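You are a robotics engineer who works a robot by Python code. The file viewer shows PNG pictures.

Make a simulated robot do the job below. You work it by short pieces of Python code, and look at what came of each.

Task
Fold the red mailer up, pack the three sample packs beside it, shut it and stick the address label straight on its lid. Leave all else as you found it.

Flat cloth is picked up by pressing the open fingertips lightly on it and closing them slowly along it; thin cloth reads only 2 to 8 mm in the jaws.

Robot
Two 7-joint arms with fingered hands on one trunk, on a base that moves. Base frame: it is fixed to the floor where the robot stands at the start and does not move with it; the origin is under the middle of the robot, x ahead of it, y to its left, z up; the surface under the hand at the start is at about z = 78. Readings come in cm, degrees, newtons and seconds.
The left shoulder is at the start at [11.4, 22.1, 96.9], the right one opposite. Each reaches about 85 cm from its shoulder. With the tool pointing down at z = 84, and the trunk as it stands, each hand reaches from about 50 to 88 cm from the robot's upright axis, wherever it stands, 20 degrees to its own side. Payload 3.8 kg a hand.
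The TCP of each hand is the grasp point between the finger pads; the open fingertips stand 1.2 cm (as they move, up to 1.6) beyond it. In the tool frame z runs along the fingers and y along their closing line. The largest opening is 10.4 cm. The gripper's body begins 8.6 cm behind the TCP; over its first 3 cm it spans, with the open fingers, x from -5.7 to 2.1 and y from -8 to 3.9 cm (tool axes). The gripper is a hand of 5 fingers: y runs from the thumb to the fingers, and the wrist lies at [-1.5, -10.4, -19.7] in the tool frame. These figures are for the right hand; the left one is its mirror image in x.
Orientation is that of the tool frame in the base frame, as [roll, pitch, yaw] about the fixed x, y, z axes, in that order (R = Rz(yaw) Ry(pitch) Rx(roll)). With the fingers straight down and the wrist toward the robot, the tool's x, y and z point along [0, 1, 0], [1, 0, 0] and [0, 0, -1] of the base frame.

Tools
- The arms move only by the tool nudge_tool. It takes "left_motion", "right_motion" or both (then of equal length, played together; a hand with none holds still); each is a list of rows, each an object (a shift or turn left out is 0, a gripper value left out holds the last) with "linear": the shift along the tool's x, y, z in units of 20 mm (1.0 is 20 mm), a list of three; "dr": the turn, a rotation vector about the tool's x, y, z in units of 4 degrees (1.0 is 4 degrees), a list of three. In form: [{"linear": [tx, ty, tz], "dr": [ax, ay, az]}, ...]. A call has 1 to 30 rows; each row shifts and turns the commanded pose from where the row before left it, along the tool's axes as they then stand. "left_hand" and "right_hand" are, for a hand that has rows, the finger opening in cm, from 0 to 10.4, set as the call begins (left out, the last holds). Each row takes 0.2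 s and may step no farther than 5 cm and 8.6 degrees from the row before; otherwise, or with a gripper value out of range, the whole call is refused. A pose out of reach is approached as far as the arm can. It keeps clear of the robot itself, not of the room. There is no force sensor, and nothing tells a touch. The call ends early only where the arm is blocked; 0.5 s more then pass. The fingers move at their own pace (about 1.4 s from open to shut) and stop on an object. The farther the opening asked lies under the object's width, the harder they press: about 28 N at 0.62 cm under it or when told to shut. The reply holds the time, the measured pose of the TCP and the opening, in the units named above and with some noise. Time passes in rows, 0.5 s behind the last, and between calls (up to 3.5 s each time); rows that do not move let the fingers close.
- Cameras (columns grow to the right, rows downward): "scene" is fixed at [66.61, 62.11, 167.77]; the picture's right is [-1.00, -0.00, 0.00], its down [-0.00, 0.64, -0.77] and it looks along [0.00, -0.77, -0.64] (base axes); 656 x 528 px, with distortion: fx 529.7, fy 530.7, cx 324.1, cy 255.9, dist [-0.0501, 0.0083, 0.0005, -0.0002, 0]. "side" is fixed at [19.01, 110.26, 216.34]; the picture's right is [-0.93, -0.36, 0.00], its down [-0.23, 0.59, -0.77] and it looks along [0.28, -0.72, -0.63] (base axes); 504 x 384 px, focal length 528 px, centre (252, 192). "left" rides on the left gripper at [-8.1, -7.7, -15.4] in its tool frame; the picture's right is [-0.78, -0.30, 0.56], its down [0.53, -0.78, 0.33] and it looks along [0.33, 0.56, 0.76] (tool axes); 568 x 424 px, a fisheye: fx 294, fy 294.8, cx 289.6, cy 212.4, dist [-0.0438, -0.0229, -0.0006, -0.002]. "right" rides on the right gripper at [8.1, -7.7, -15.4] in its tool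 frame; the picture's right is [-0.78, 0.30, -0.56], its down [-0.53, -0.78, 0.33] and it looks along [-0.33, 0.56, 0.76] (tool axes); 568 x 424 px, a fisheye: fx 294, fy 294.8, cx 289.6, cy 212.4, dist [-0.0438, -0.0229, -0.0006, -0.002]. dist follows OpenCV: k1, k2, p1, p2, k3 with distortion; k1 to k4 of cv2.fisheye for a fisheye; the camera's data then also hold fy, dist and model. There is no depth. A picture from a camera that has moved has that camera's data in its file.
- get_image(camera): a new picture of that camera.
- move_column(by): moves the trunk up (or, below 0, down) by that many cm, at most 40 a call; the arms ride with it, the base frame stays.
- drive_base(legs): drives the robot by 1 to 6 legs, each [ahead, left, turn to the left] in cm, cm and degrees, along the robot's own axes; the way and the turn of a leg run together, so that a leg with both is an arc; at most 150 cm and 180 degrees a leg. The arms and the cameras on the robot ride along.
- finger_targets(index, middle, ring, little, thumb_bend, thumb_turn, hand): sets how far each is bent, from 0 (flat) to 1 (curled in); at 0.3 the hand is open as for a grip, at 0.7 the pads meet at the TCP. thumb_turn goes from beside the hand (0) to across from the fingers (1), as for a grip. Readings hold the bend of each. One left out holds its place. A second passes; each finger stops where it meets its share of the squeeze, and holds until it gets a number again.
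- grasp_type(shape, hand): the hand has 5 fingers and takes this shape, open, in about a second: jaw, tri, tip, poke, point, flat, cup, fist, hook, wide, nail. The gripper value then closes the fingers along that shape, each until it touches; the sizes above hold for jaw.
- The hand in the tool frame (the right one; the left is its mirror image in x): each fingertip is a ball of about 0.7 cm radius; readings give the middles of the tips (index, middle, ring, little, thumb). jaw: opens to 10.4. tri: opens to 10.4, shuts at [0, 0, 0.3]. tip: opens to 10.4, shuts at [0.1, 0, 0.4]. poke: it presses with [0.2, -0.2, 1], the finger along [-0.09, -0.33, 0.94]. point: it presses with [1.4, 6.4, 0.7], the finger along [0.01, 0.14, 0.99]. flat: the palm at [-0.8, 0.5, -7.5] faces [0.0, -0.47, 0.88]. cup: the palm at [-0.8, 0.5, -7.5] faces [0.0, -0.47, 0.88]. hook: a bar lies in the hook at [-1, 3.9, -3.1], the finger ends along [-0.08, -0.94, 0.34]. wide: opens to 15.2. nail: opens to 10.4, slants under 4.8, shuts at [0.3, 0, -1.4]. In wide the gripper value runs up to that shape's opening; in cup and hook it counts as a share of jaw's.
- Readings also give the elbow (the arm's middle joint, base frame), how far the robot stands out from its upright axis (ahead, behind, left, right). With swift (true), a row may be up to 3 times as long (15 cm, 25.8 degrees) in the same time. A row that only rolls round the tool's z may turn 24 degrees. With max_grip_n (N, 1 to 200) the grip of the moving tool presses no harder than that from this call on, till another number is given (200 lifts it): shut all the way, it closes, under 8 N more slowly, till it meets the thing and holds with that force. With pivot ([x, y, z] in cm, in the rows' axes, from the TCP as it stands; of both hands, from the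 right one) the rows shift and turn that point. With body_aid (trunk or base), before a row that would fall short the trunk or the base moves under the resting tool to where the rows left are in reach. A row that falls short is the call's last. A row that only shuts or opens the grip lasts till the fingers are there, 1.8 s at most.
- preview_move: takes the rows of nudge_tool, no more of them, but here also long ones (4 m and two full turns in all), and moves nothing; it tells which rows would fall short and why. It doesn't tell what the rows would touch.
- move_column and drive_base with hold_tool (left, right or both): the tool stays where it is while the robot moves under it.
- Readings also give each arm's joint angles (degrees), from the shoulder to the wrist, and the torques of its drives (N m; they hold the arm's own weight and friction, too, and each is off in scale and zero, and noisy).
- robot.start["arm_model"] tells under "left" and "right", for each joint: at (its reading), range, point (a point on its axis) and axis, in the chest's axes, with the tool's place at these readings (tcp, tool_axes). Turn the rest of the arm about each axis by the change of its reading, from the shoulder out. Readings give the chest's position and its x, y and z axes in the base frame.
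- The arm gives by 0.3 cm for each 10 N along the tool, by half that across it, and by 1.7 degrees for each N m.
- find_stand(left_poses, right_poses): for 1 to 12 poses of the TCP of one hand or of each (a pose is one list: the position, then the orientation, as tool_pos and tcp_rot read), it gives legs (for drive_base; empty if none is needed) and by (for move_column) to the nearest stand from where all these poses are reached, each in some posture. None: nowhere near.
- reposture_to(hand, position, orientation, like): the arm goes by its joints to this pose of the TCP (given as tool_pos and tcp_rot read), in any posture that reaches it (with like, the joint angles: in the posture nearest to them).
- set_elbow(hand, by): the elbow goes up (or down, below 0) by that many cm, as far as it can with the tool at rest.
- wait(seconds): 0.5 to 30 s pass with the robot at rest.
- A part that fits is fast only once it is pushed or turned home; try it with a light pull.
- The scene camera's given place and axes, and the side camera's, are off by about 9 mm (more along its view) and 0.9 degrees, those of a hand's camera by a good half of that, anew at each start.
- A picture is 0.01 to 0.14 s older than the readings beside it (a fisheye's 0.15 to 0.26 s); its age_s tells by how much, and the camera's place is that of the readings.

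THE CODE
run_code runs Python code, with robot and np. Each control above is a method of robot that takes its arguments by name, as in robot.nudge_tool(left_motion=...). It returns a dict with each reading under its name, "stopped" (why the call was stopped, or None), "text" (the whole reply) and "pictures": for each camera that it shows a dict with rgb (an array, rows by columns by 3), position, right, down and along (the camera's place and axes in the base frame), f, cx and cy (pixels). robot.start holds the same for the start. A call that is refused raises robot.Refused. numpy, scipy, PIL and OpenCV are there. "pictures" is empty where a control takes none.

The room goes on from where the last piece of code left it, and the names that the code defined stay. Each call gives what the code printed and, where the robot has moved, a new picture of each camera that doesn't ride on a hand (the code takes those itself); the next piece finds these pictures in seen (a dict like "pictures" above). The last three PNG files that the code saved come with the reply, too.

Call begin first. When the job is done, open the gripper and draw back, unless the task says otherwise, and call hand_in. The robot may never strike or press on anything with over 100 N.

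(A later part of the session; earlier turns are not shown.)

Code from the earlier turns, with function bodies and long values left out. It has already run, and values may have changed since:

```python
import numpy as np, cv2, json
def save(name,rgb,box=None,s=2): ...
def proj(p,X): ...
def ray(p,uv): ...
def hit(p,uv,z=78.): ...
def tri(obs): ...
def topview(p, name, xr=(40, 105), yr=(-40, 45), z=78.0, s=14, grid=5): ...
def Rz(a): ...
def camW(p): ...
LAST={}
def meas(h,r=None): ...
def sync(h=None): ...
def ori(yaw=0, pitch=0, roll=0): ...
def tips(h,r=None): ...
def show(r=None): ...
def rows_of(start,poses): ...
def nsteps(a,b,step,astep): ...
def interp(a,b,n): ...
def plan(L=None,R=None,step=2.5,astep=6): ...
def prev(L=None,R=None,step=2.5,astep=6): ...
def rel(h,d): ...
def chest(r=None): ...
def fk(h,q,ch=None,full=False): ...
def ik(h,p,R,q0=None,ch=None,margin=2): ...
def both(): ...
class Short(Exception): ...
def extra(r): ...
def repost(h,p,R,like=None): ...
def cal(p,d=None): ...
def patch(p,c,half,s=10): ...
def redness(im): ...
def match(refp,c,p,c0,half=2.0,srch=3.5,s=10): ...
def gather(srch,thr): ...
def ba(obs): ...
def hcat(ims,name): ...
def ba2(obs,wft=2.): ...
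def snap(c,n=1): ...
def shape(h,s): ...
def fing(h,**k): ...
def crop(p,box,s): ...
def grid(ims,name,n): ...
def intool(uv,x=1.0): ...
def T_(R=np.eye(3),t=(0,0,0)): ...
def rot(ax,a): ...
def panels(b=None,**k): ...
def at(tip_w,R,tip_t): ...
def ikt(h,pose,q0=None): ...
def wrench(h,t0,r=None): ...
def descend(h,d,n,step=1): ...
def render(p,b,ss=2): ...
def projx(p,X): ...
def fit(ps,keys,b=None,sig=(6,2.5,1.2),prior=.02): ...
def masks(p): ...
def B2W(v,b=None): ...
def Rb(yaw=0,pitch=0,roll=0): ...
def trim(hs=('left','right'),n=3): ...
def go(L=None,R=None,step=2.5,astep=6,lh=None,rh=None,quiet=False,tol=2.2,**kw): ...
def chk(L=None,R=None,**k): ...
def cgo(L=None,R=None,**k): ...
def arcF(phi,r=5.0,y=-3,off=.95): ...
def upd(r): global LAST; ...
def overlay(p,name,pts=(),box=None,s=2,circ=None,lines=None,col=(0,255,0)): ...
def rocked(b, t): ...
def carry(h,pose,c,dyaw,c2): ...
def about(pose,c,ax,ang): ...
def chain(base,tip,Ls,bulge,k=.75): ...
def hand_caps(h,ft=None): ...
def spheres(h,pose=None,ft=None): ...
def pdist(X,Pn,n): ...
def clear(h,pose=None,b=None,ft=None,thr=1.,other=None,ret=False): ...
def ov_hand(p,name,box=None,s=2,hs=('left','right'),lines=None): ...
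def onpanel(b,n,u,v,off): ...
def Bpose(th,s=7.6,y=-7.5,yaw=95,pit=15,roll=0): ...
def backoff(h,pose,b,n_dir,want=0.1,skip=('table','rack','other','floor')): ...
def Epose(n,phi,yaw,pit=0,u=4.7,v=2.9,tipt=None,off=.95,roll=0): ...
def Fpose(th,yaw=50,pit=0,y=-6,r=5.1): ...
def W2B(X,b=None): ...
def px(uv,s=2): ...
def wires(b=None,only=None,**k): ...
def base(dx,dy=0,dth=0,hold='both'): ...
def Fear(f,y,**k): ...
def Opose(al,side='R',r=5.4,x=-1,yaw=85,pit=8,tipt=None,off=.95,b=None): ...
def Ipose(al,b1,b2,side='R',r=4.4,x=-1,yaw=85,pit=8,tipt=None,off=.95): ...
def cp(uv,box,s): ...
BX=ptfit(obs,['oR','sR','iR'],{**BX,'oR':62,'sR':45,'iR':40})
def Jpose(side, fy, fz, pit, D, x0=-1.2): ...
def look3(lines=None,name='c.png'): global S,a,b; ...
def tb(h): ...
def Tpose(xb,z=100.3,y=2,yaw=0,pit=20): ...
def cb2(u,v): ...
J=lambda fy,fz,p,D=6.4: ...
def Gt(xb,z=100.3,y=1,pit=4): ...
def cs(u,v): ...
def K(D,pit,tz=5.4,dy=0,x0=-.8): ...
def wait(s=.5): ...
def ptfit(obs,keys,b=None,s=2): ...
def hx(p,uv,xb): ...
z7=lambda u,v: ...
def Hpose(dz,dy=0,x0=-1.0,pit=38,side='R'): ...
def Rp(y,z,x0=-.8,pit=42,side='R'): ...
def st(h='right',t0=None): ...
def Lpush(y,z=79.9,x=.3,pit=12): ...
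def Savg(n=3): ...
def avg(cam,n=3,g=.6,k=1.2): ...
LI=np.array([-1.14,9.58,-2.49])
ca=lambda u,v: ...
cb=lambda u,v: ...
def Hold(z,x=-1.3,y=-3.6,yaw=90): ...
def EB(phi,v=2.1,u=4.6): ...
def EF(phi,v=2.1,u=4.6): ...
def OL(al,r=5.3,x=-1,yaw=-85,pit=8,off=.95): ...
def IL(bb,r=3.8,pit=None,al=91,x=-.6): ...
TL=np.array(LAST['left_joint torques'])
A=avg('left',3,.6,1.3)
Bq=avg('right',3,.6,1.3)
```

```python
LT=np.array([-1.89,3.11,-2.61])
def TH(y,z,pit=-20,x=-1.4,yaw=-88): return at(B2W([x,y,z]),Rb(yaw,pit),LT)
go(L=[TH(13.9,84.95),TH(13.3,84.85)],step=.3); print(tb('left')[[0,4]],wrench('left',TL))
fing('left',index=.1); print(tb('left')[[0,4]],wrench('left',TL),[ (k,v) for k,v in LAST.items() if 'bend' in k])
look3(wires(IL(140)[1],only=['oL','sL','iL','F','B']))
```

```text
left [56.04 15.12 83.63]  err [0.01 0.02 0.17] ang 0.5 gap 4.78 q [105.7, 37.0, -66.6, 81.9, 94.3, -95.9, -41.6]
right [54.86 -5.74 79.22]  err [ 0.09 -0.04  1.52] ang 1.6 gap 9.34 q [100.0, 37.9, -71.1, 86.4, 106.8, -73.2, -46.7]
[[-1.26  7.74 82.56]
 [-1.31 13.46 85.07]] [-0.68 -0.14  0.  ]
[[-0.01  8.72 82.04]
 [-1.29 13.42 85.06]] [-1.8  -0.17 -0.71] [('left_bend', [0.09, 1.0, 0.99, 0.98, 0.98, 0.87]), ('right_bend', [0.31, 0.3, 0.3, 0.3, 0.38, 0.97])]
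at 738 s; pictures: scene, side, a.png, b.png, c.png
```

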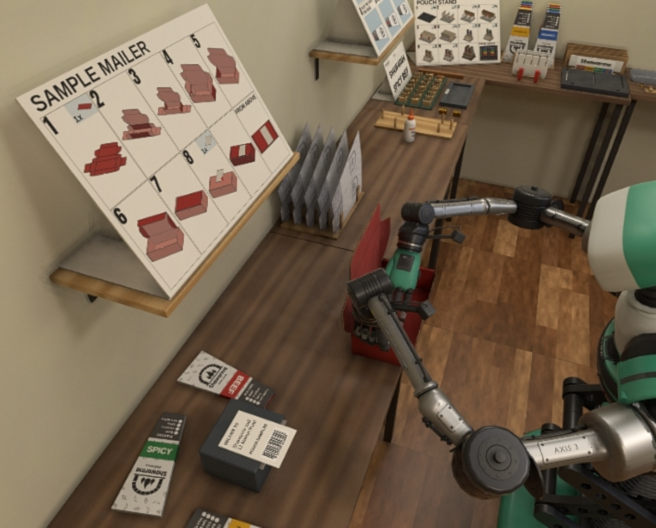

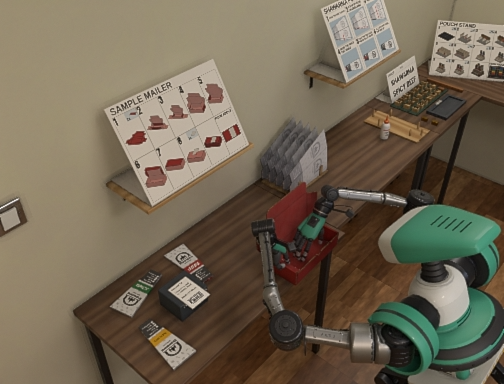

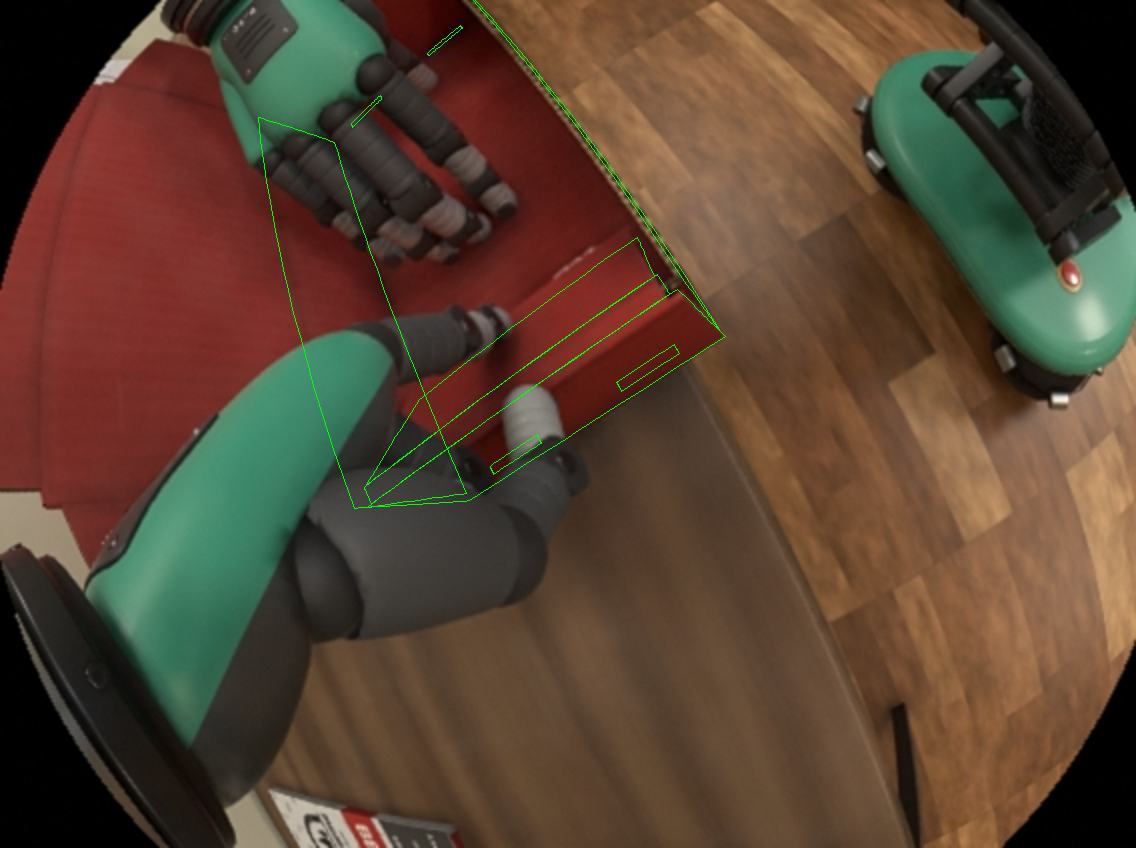

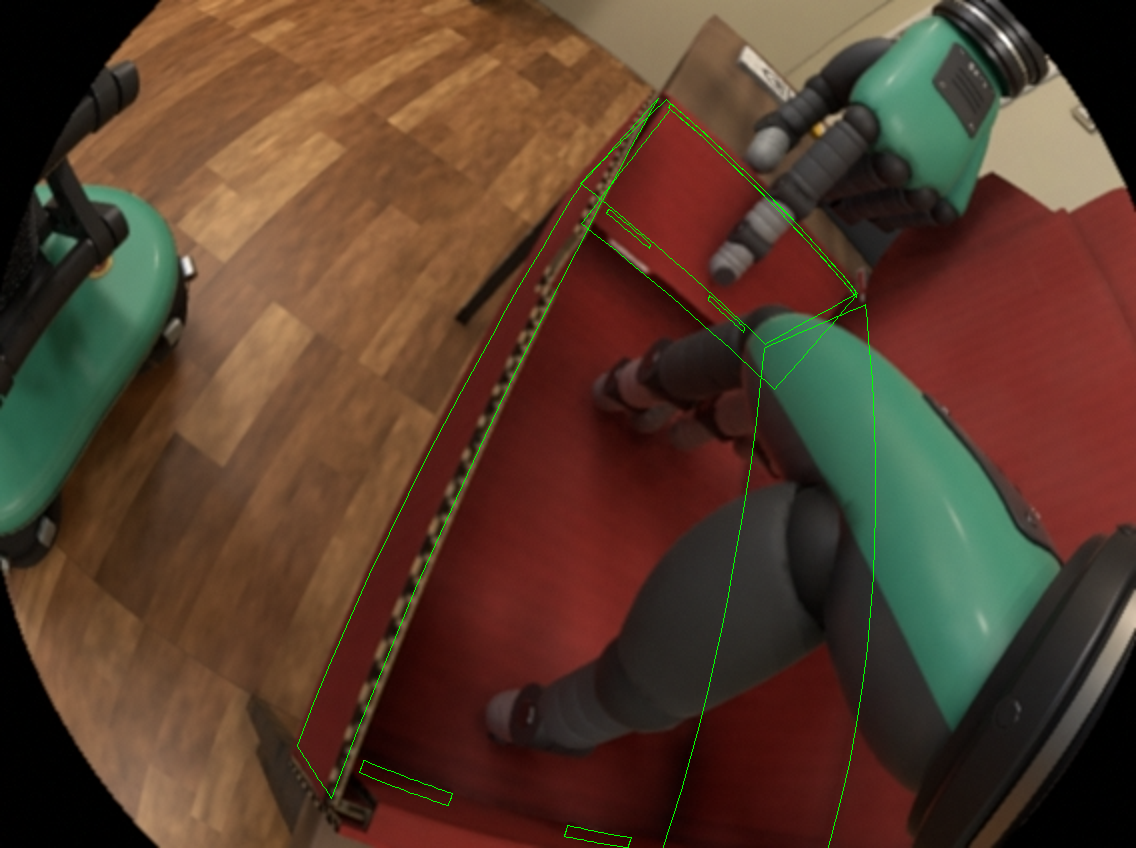

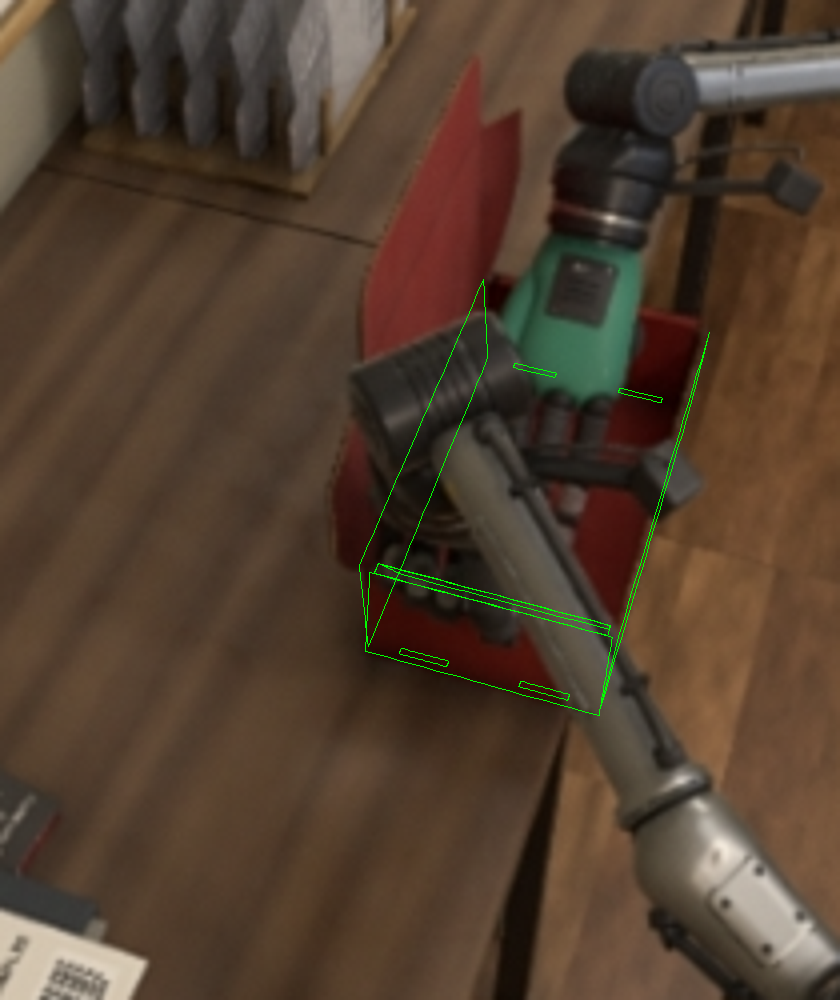

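```python
go(L=TH(13.0,84.55),step=.3,quiet=True); print(tb('left')[[0,4]],wrench('left',TL),LAST['left_bend'])
for v in (.18,.26):
    fing('left',index=v); print(v,tb('left')[[0,4]],wrench('left',TL),LAST['left_bend'])
look3(wires(IL(150)[1],only=['oL','sL','iL','F','B']))
```

```text
[[-0.18  8.63 81.9 ]
 [-1.42 13.18 84.93]] [-1.61  2.2   3.6 ] [0.09, 1.0, 0.99, 0.98, 0.98, 0.87]
0.18 [[-0.34  9.43 81.73]
 [-1.53 13.21 85.11]] [-0.68  1.34  3.09] [0.15, 1.0, 0.99, 0.98, 0.98, 0.87]
0.26 [[-0.22 10.16 81.59]
 [-1.54 13.19 85.14]] [-1.5   1.49  3.34] [0.2, 1.0, 0.99, 0.98, 0.98, 0.87]
at 742 s; pictures: scene, side, a.png, b.png, c.png
```

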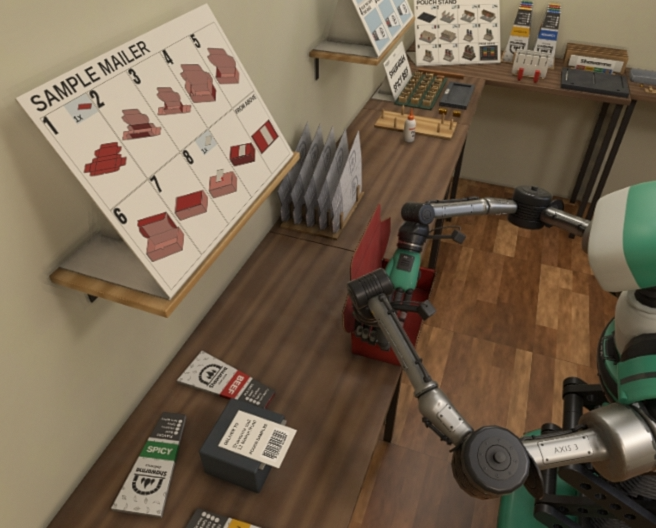

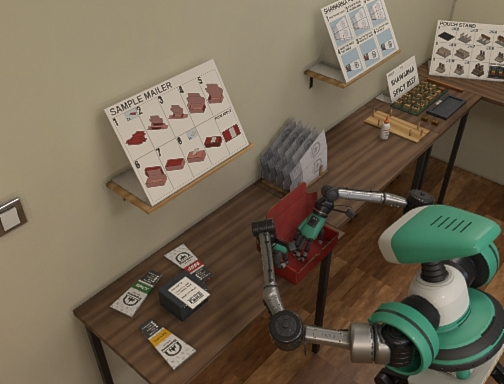

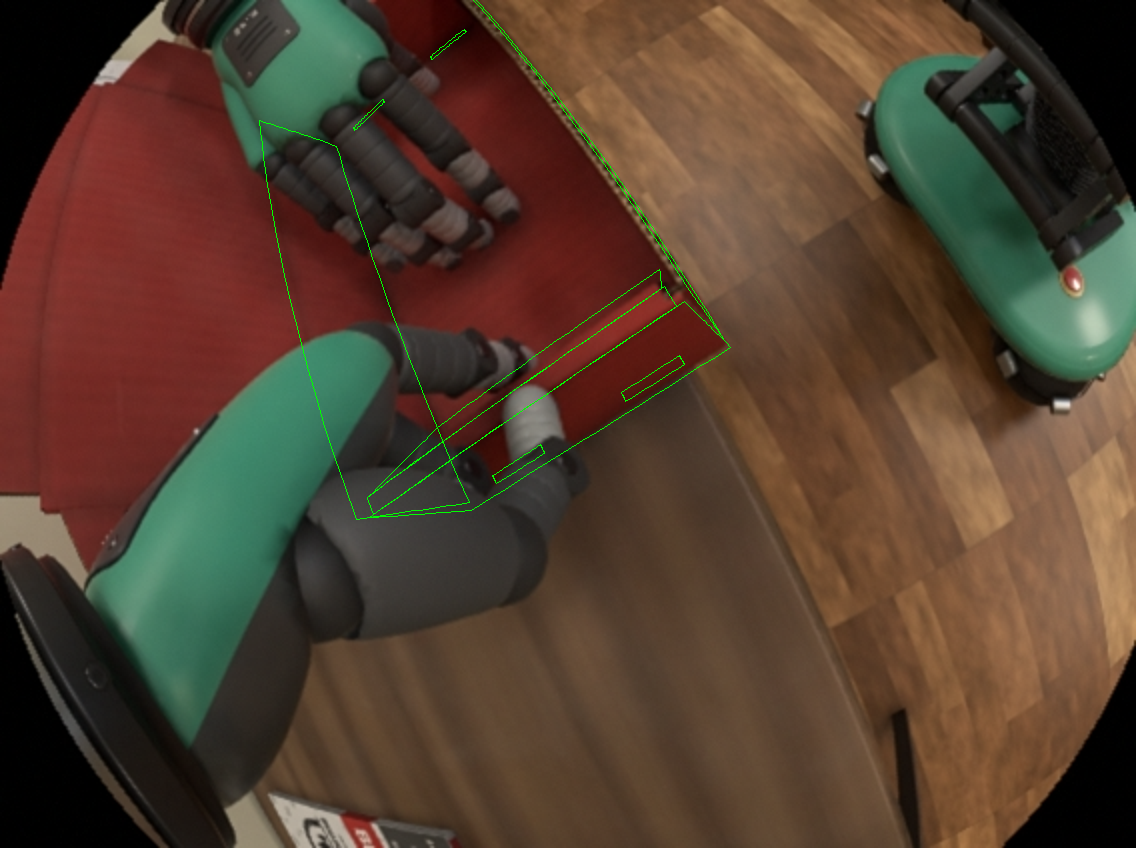

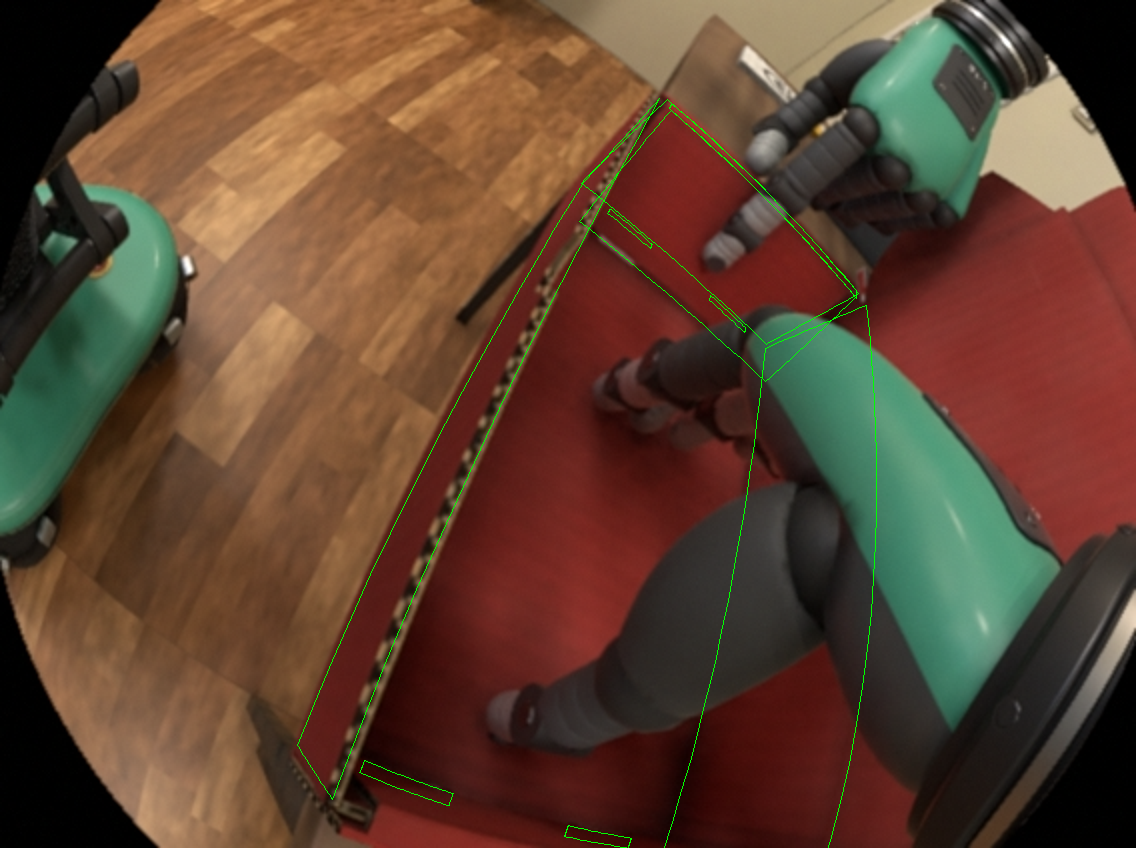

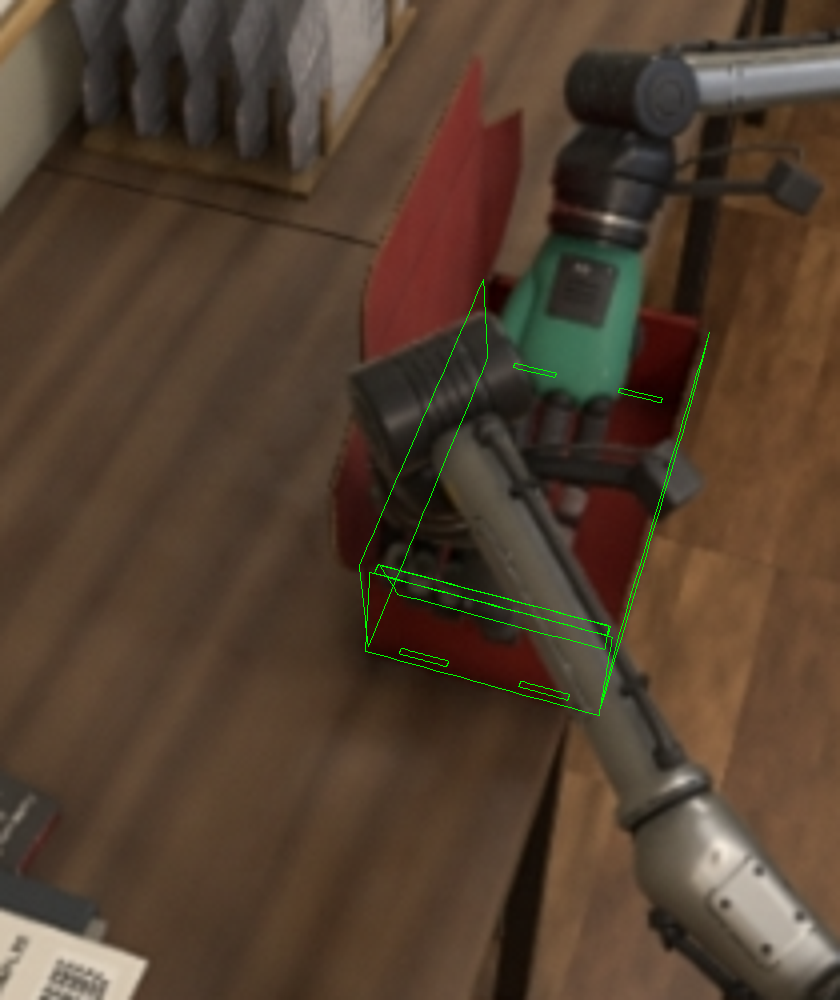

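```python
for v in (.34,.42,.5):
    fing('left',index=v); print(v,tb('left')[[0,4]],wrench('left',TL),LAST['left_bend'])
A=avg('left',2,.6,1.3); Bq=avg('right',3,.6,1.3)
save('a.png',A['rgb'],(220,90,380,230),6); overlay(Bq,'b.png',[],(270,30,450,180),6,lines=wires({**BX,'oL':90,'sL':90,'iL':90},only=['iL']))
```

```text
0.34 [[-0.29 10.3  81.68]
 [-1.46 13.18 85.17]] [-1.14 -0.76  5.08] [0.23, 1.0, 0.99, 0.98, 0.97, 0.87]
0.42 [[-0.29 10.32 81.67]
 [-1.46 13.19 85.16]] [-0.76 -1.46  4.43] [0.23, 1.0, 0.99, 0.98, 0.97, 0.87]
0.5 [[-0.29 10.32 81.67]
 [-1.46 13.19 85.16]] [-1.26 -1.2   4.24] [0.23, 1.0, 0.99, 0.98, 0.97, 0.87]
at 747 s; pictures: scene, side, a.png, b.png
```

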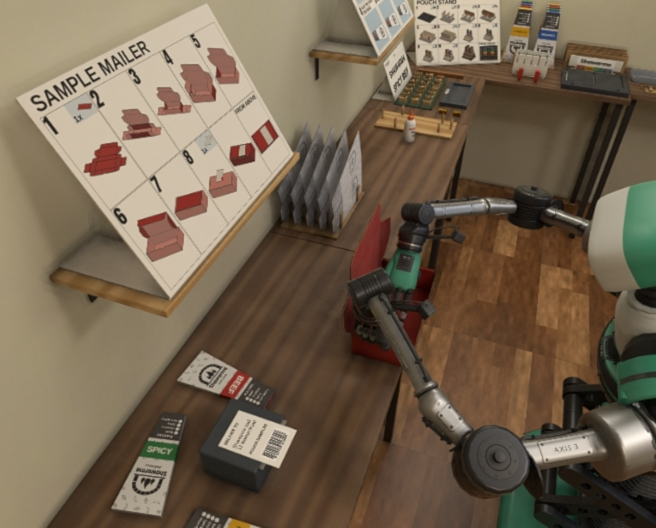

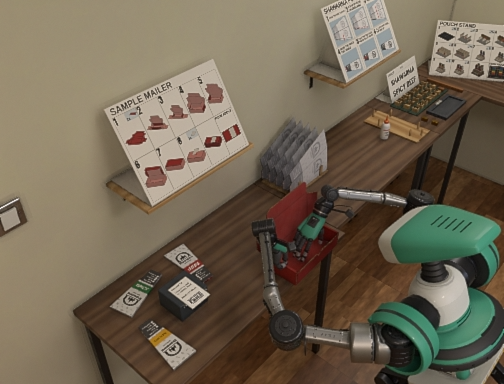

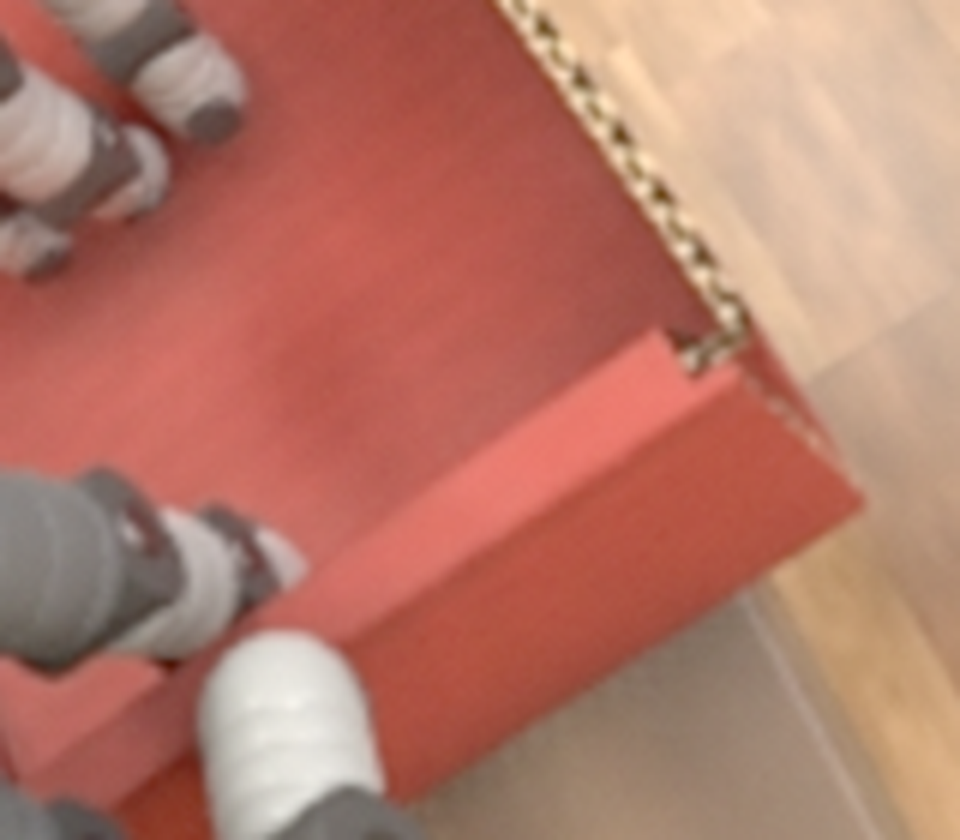

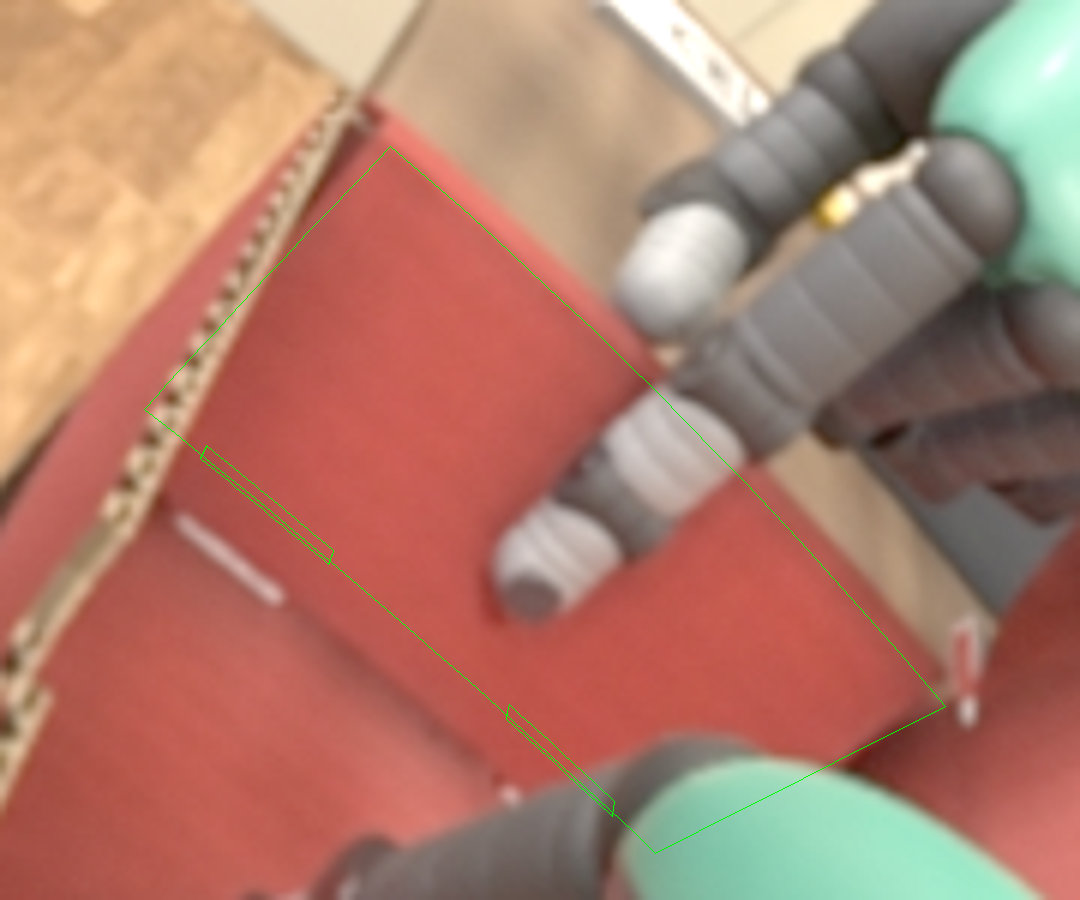

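```python
RM=np.array([-1.07,10.57,-1.86])
def Rpush(y,z=79.7,x=.6,pit=12): return at(B2W([x,y,z]),Rb(90,pit),RM)
go(R=[Hold(79.6),Hold(81)],step=.6,quiet=True); print(tb('left')[[0,4]],wrench('left',TL))
go(R=Hold(87,x=-.8,y=-5),step=2,quiet=True)
shape('right','flat'); print(LAST['right_fingertips'])
bb={**BX,'oL':90,'sL':90,'iL':68}
for y in (5,8,10,11.3): print(y,clear('right',Rpush(y),bb,thr=.7))
go(R=[Rpush(5.5,84),Rpush(6.5,80),Rpush(8,79.7)],step=1.2); T0=np.array(LAST['right_joint torques'])
print(tb('left')[[0,4]],wrench('left',TL),tb('right'))
look3(wires(bb,only=['oL','sL','iL','F','B']))
```

```text
[[-0.19 10.33 81.63]
 [-1.34 13.22 85.11]] [-3.75 -1.15  6.31]
[[1.04, 9.27, -2.06], [-1.0, 10.36, -1.71], [-3.21, 9.59, -2.07], [-5.32, 7.14, -3.08], [4.89, 5.13, -4.36]]
5 {'floor': (0.5, 'mid3'), 'F': (0.3, 'th3')}
8 {'floor': (0.5, 'mid3'), 'F': (0.3, 'th3'), 'other': (1.9, 'mid3', 'idx3')}
10 {'floor': (0.5, 'mid3'), 'F': (0.3, 'th3'), 'iL': (-0.6, 'mid3'), 'other': (0.8, 'mid3', 'idx3')}
11.3 {'floor': (0.5, 'mid3'), 'F': (0.3, 'th3'), 'eBL': (0.2, 'mid3'), 'iL': (-0.9, 'ring3'), 'other': (0.2, 'mid2', 'idx3')}
left [56.04 14.71 83.67]  err [ 0.   -0.1   0.51] ang 1.4 gap 3.16 q [105.5, 36.8, -66.2, 81.8, 94.8, -95.6, -41.7]
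right [55.54 -4.16 75.72]  err [-0.02 -0.12  0.04] ang 0.1 gap 9.61 q [92.0, 38.1, -68.3, 83.8, 112.3, -66.2, -55.3]
[[-0.17 10.34 81.62]
 [-1.33 13.23 85.1 ]] [-3.06 -0.93  7.18] [[-1.66  6.81 80.21]
 [ 0.55  7.91 79.88]
 [ 2.72  6.89 80.1 ]
 [ 4.9   4.39 80.47]
 [-4.49  2.52 81.42]]
at 757 s; pictures: scene, side, a.png, b.png, c.png
```

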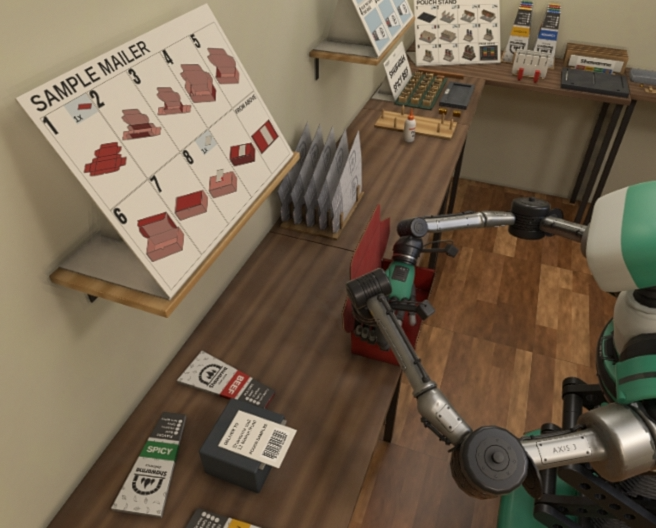

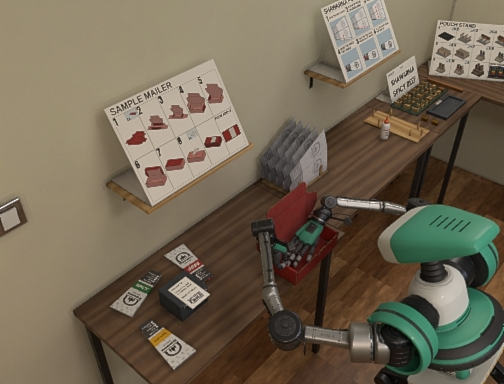

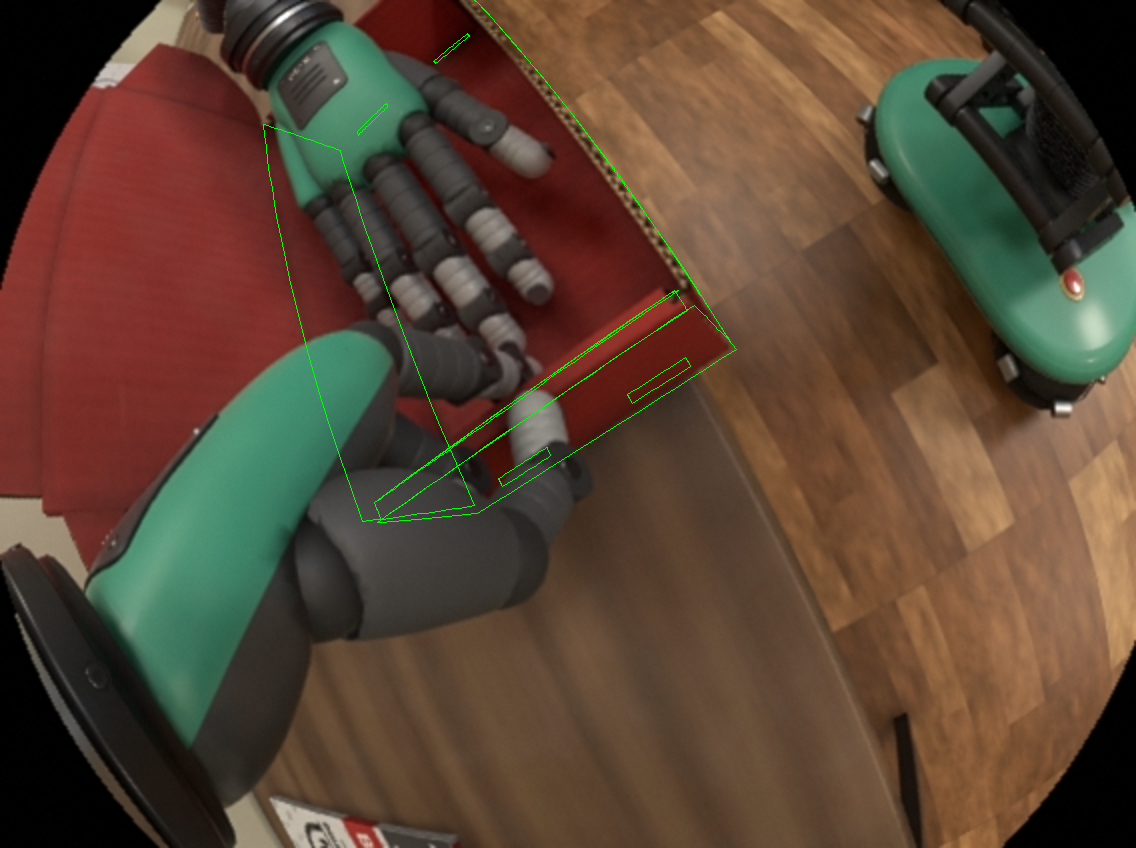

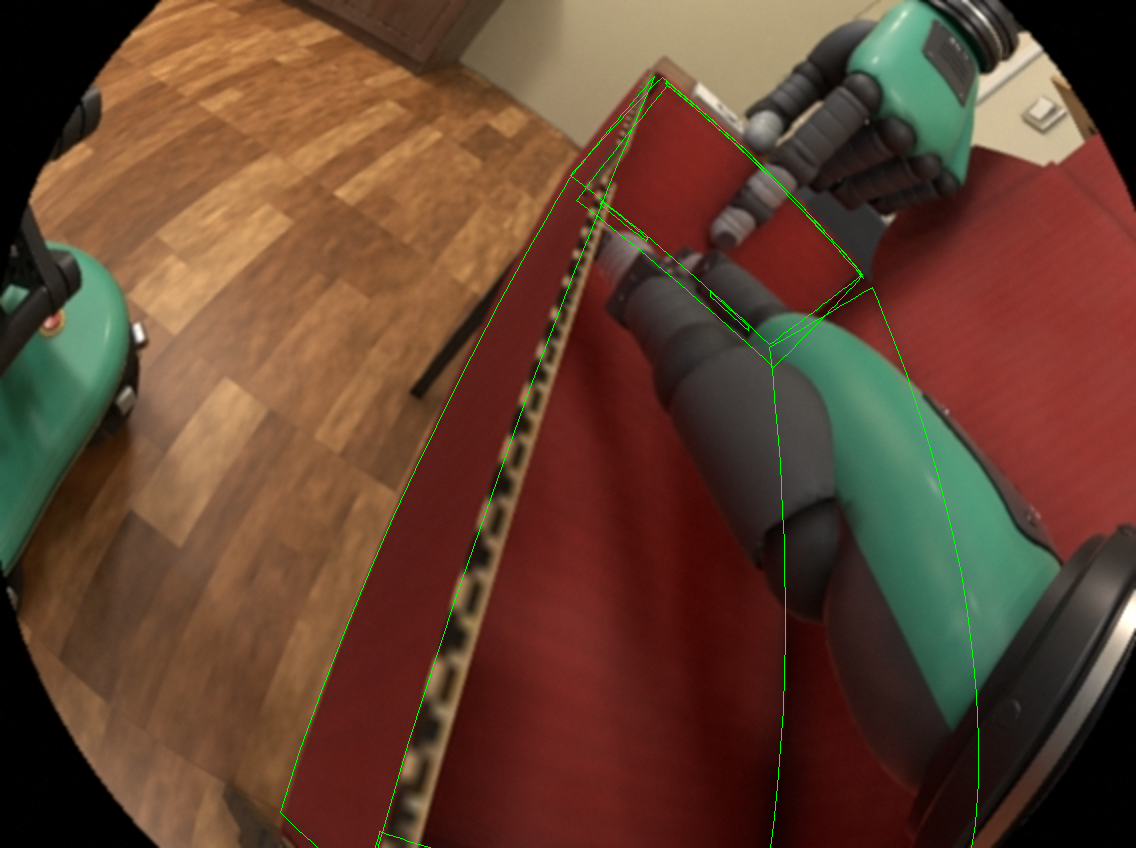

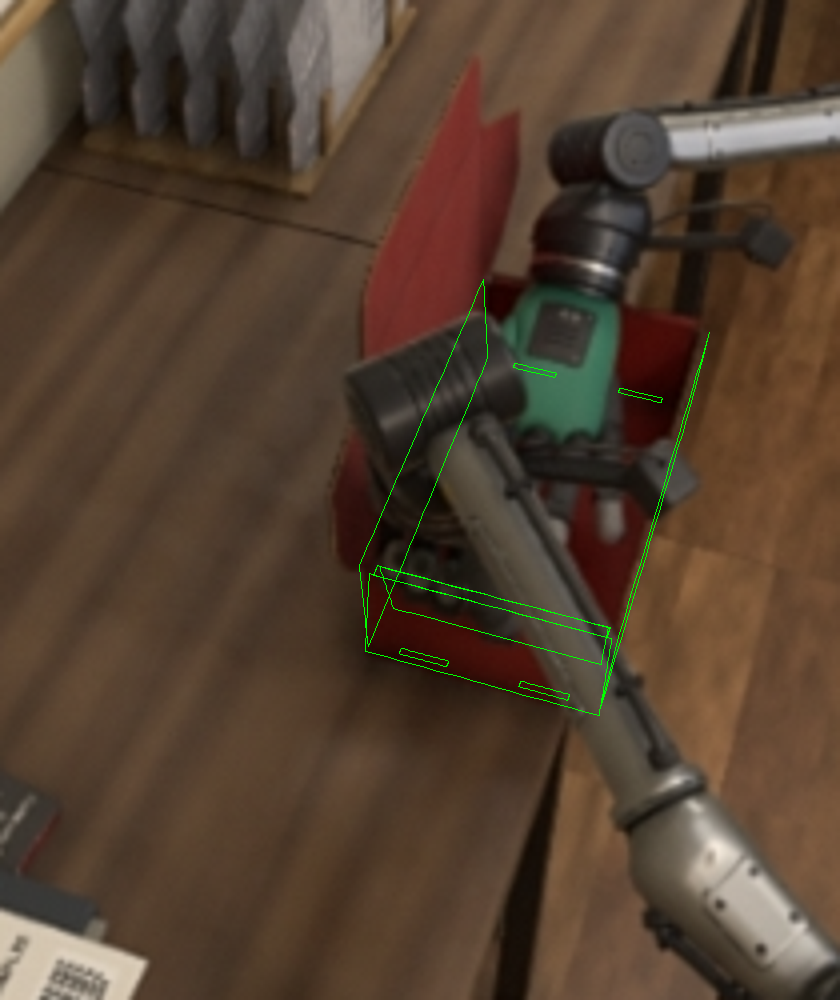

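```python
TL2=np.array(LAST['left_joint torques'])
for y in (9.2,9.7,10.2,10.7,11.2):
    go(R=Rpush(y,79.5),step=.3,quiet=True); print(y,tb('right')[1],wrench('right',T0),'L',tb('left')[[0,4]].ravel(),wrench('left',TL2))
look3(wires({**bb,'iL':90},only=['oL','sL','iL','F','B']))
```

```text
9.2 [ 0.57  9.14 79.63] [-1.4  -1.7   0.82] L [-0.17 10.34 81.62 -1.33 13.23 85.1 ] [-0.23  0.03 -0.03]
9.7 [ 0.57  9.56 79.58] [-1.47 -5.72  2.47] L [-0.18 10.34 81.64 -1.42 13.27 85.03] [0.11 0.89 0.44]
10.2 [ 0.63  9.75 79.72] [-0.27 -7.49  2.65] L [-0.11 10.65 81.64 -1.32 13.56 85.02] [0.24 2.83 0.87]
10.7 [ 0.79 10.15 79.76] [-0.8  -9.11  2.94] L [-0.18 10.98 81.54 -1.58 13.57 85.04] [1.01 5.13 1.68]
11.2 [ 0.9  10.65 79.54] [  0.96 -10.7    0.67] L [-0.05 11.22 81.68 -1.42 13.71 84.96] [0.34 8.2  2.58]
at 762 s; pictures: scene, side, a.png, b.png, c.png
```

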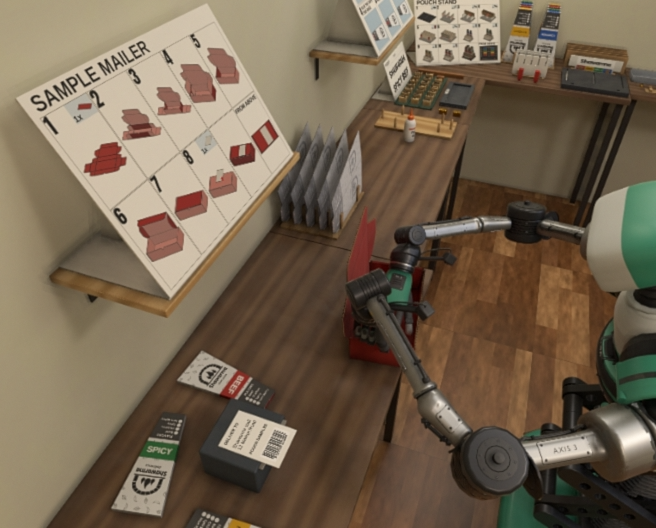

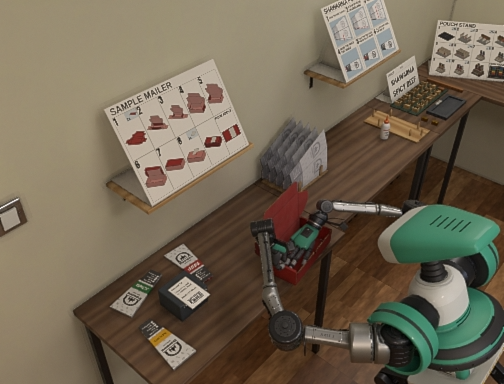

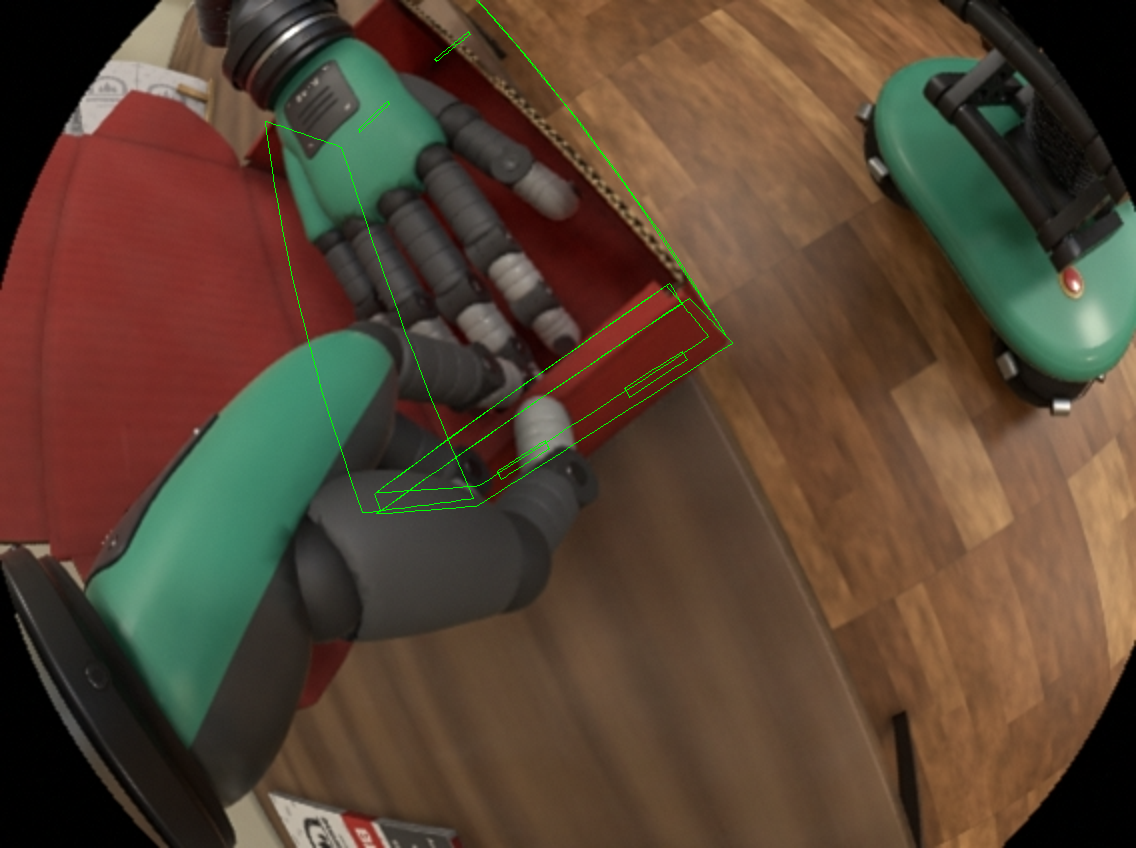

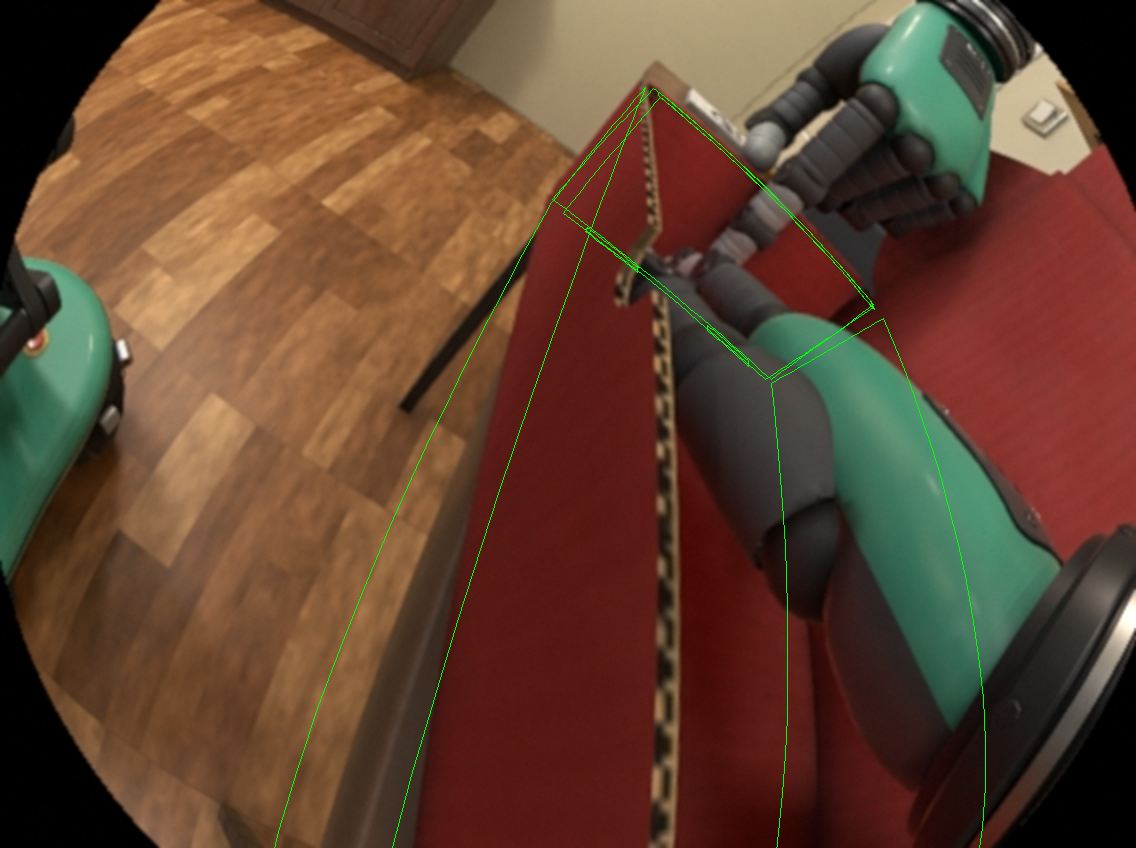

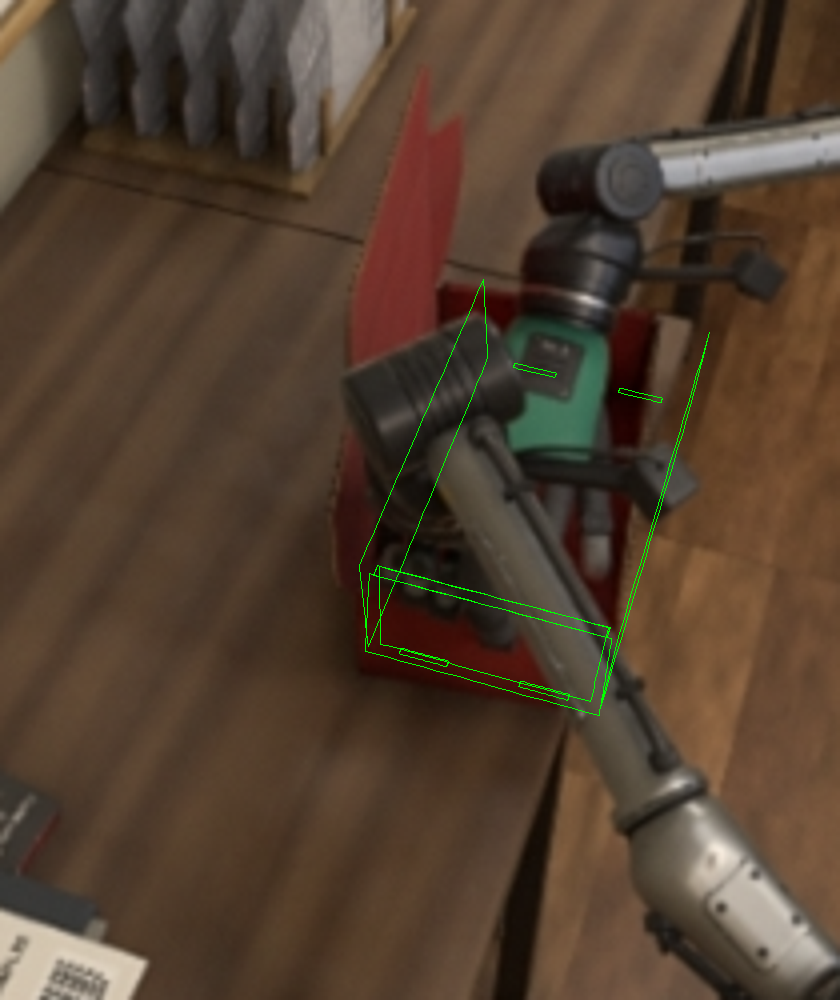

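```python
go(R=[Rpush(9.3,79.6,x=.9),Rpush(7,80.2,x=1.6),Rpush(5,84.5,x=1.8,pit=0)],step=.6)
fing('right',thumb_bend=1,thumb_turn=.87); print(LAST['right_fingertips'])
print(tb('left')[[0,4]],wrench('left',TL2))
look3(wires({**bb,'iL':70,'yaw':6.5,'x':57.4},only=['oL','sL','iL','F','B','oR']))
```

```text
left [56.08 14.74 83.59]  err [ 0.04 -0.06  0.43] ang 1.4 gap 3.01 q [105.2, 36.8, -66.4, 81.8, 94.6, -95.3, -41.7]
right [56.77 -7.82 82.69]  err [-0.06 -0.19  0.05] ang 0.1 gap 9.61 q [104.4, 36.2, -70.4, 79.7, 109.0, -79.2, -48.8]
[[1.16, 9.62, -2.56], [-1.15, 10.6, -1.98], [-3.22, 9.67, -2.44], [-5.42, 7.33, -3.37], [4.03, 4.12, -4.85]]
[[ 0.03 10.78 81.46]
 [-1.36 13.23 85.05]] [ 0.82  1.08 -0.3 ]
at 768 s; pictures: scene, side, a.png, b.png, c.png
```

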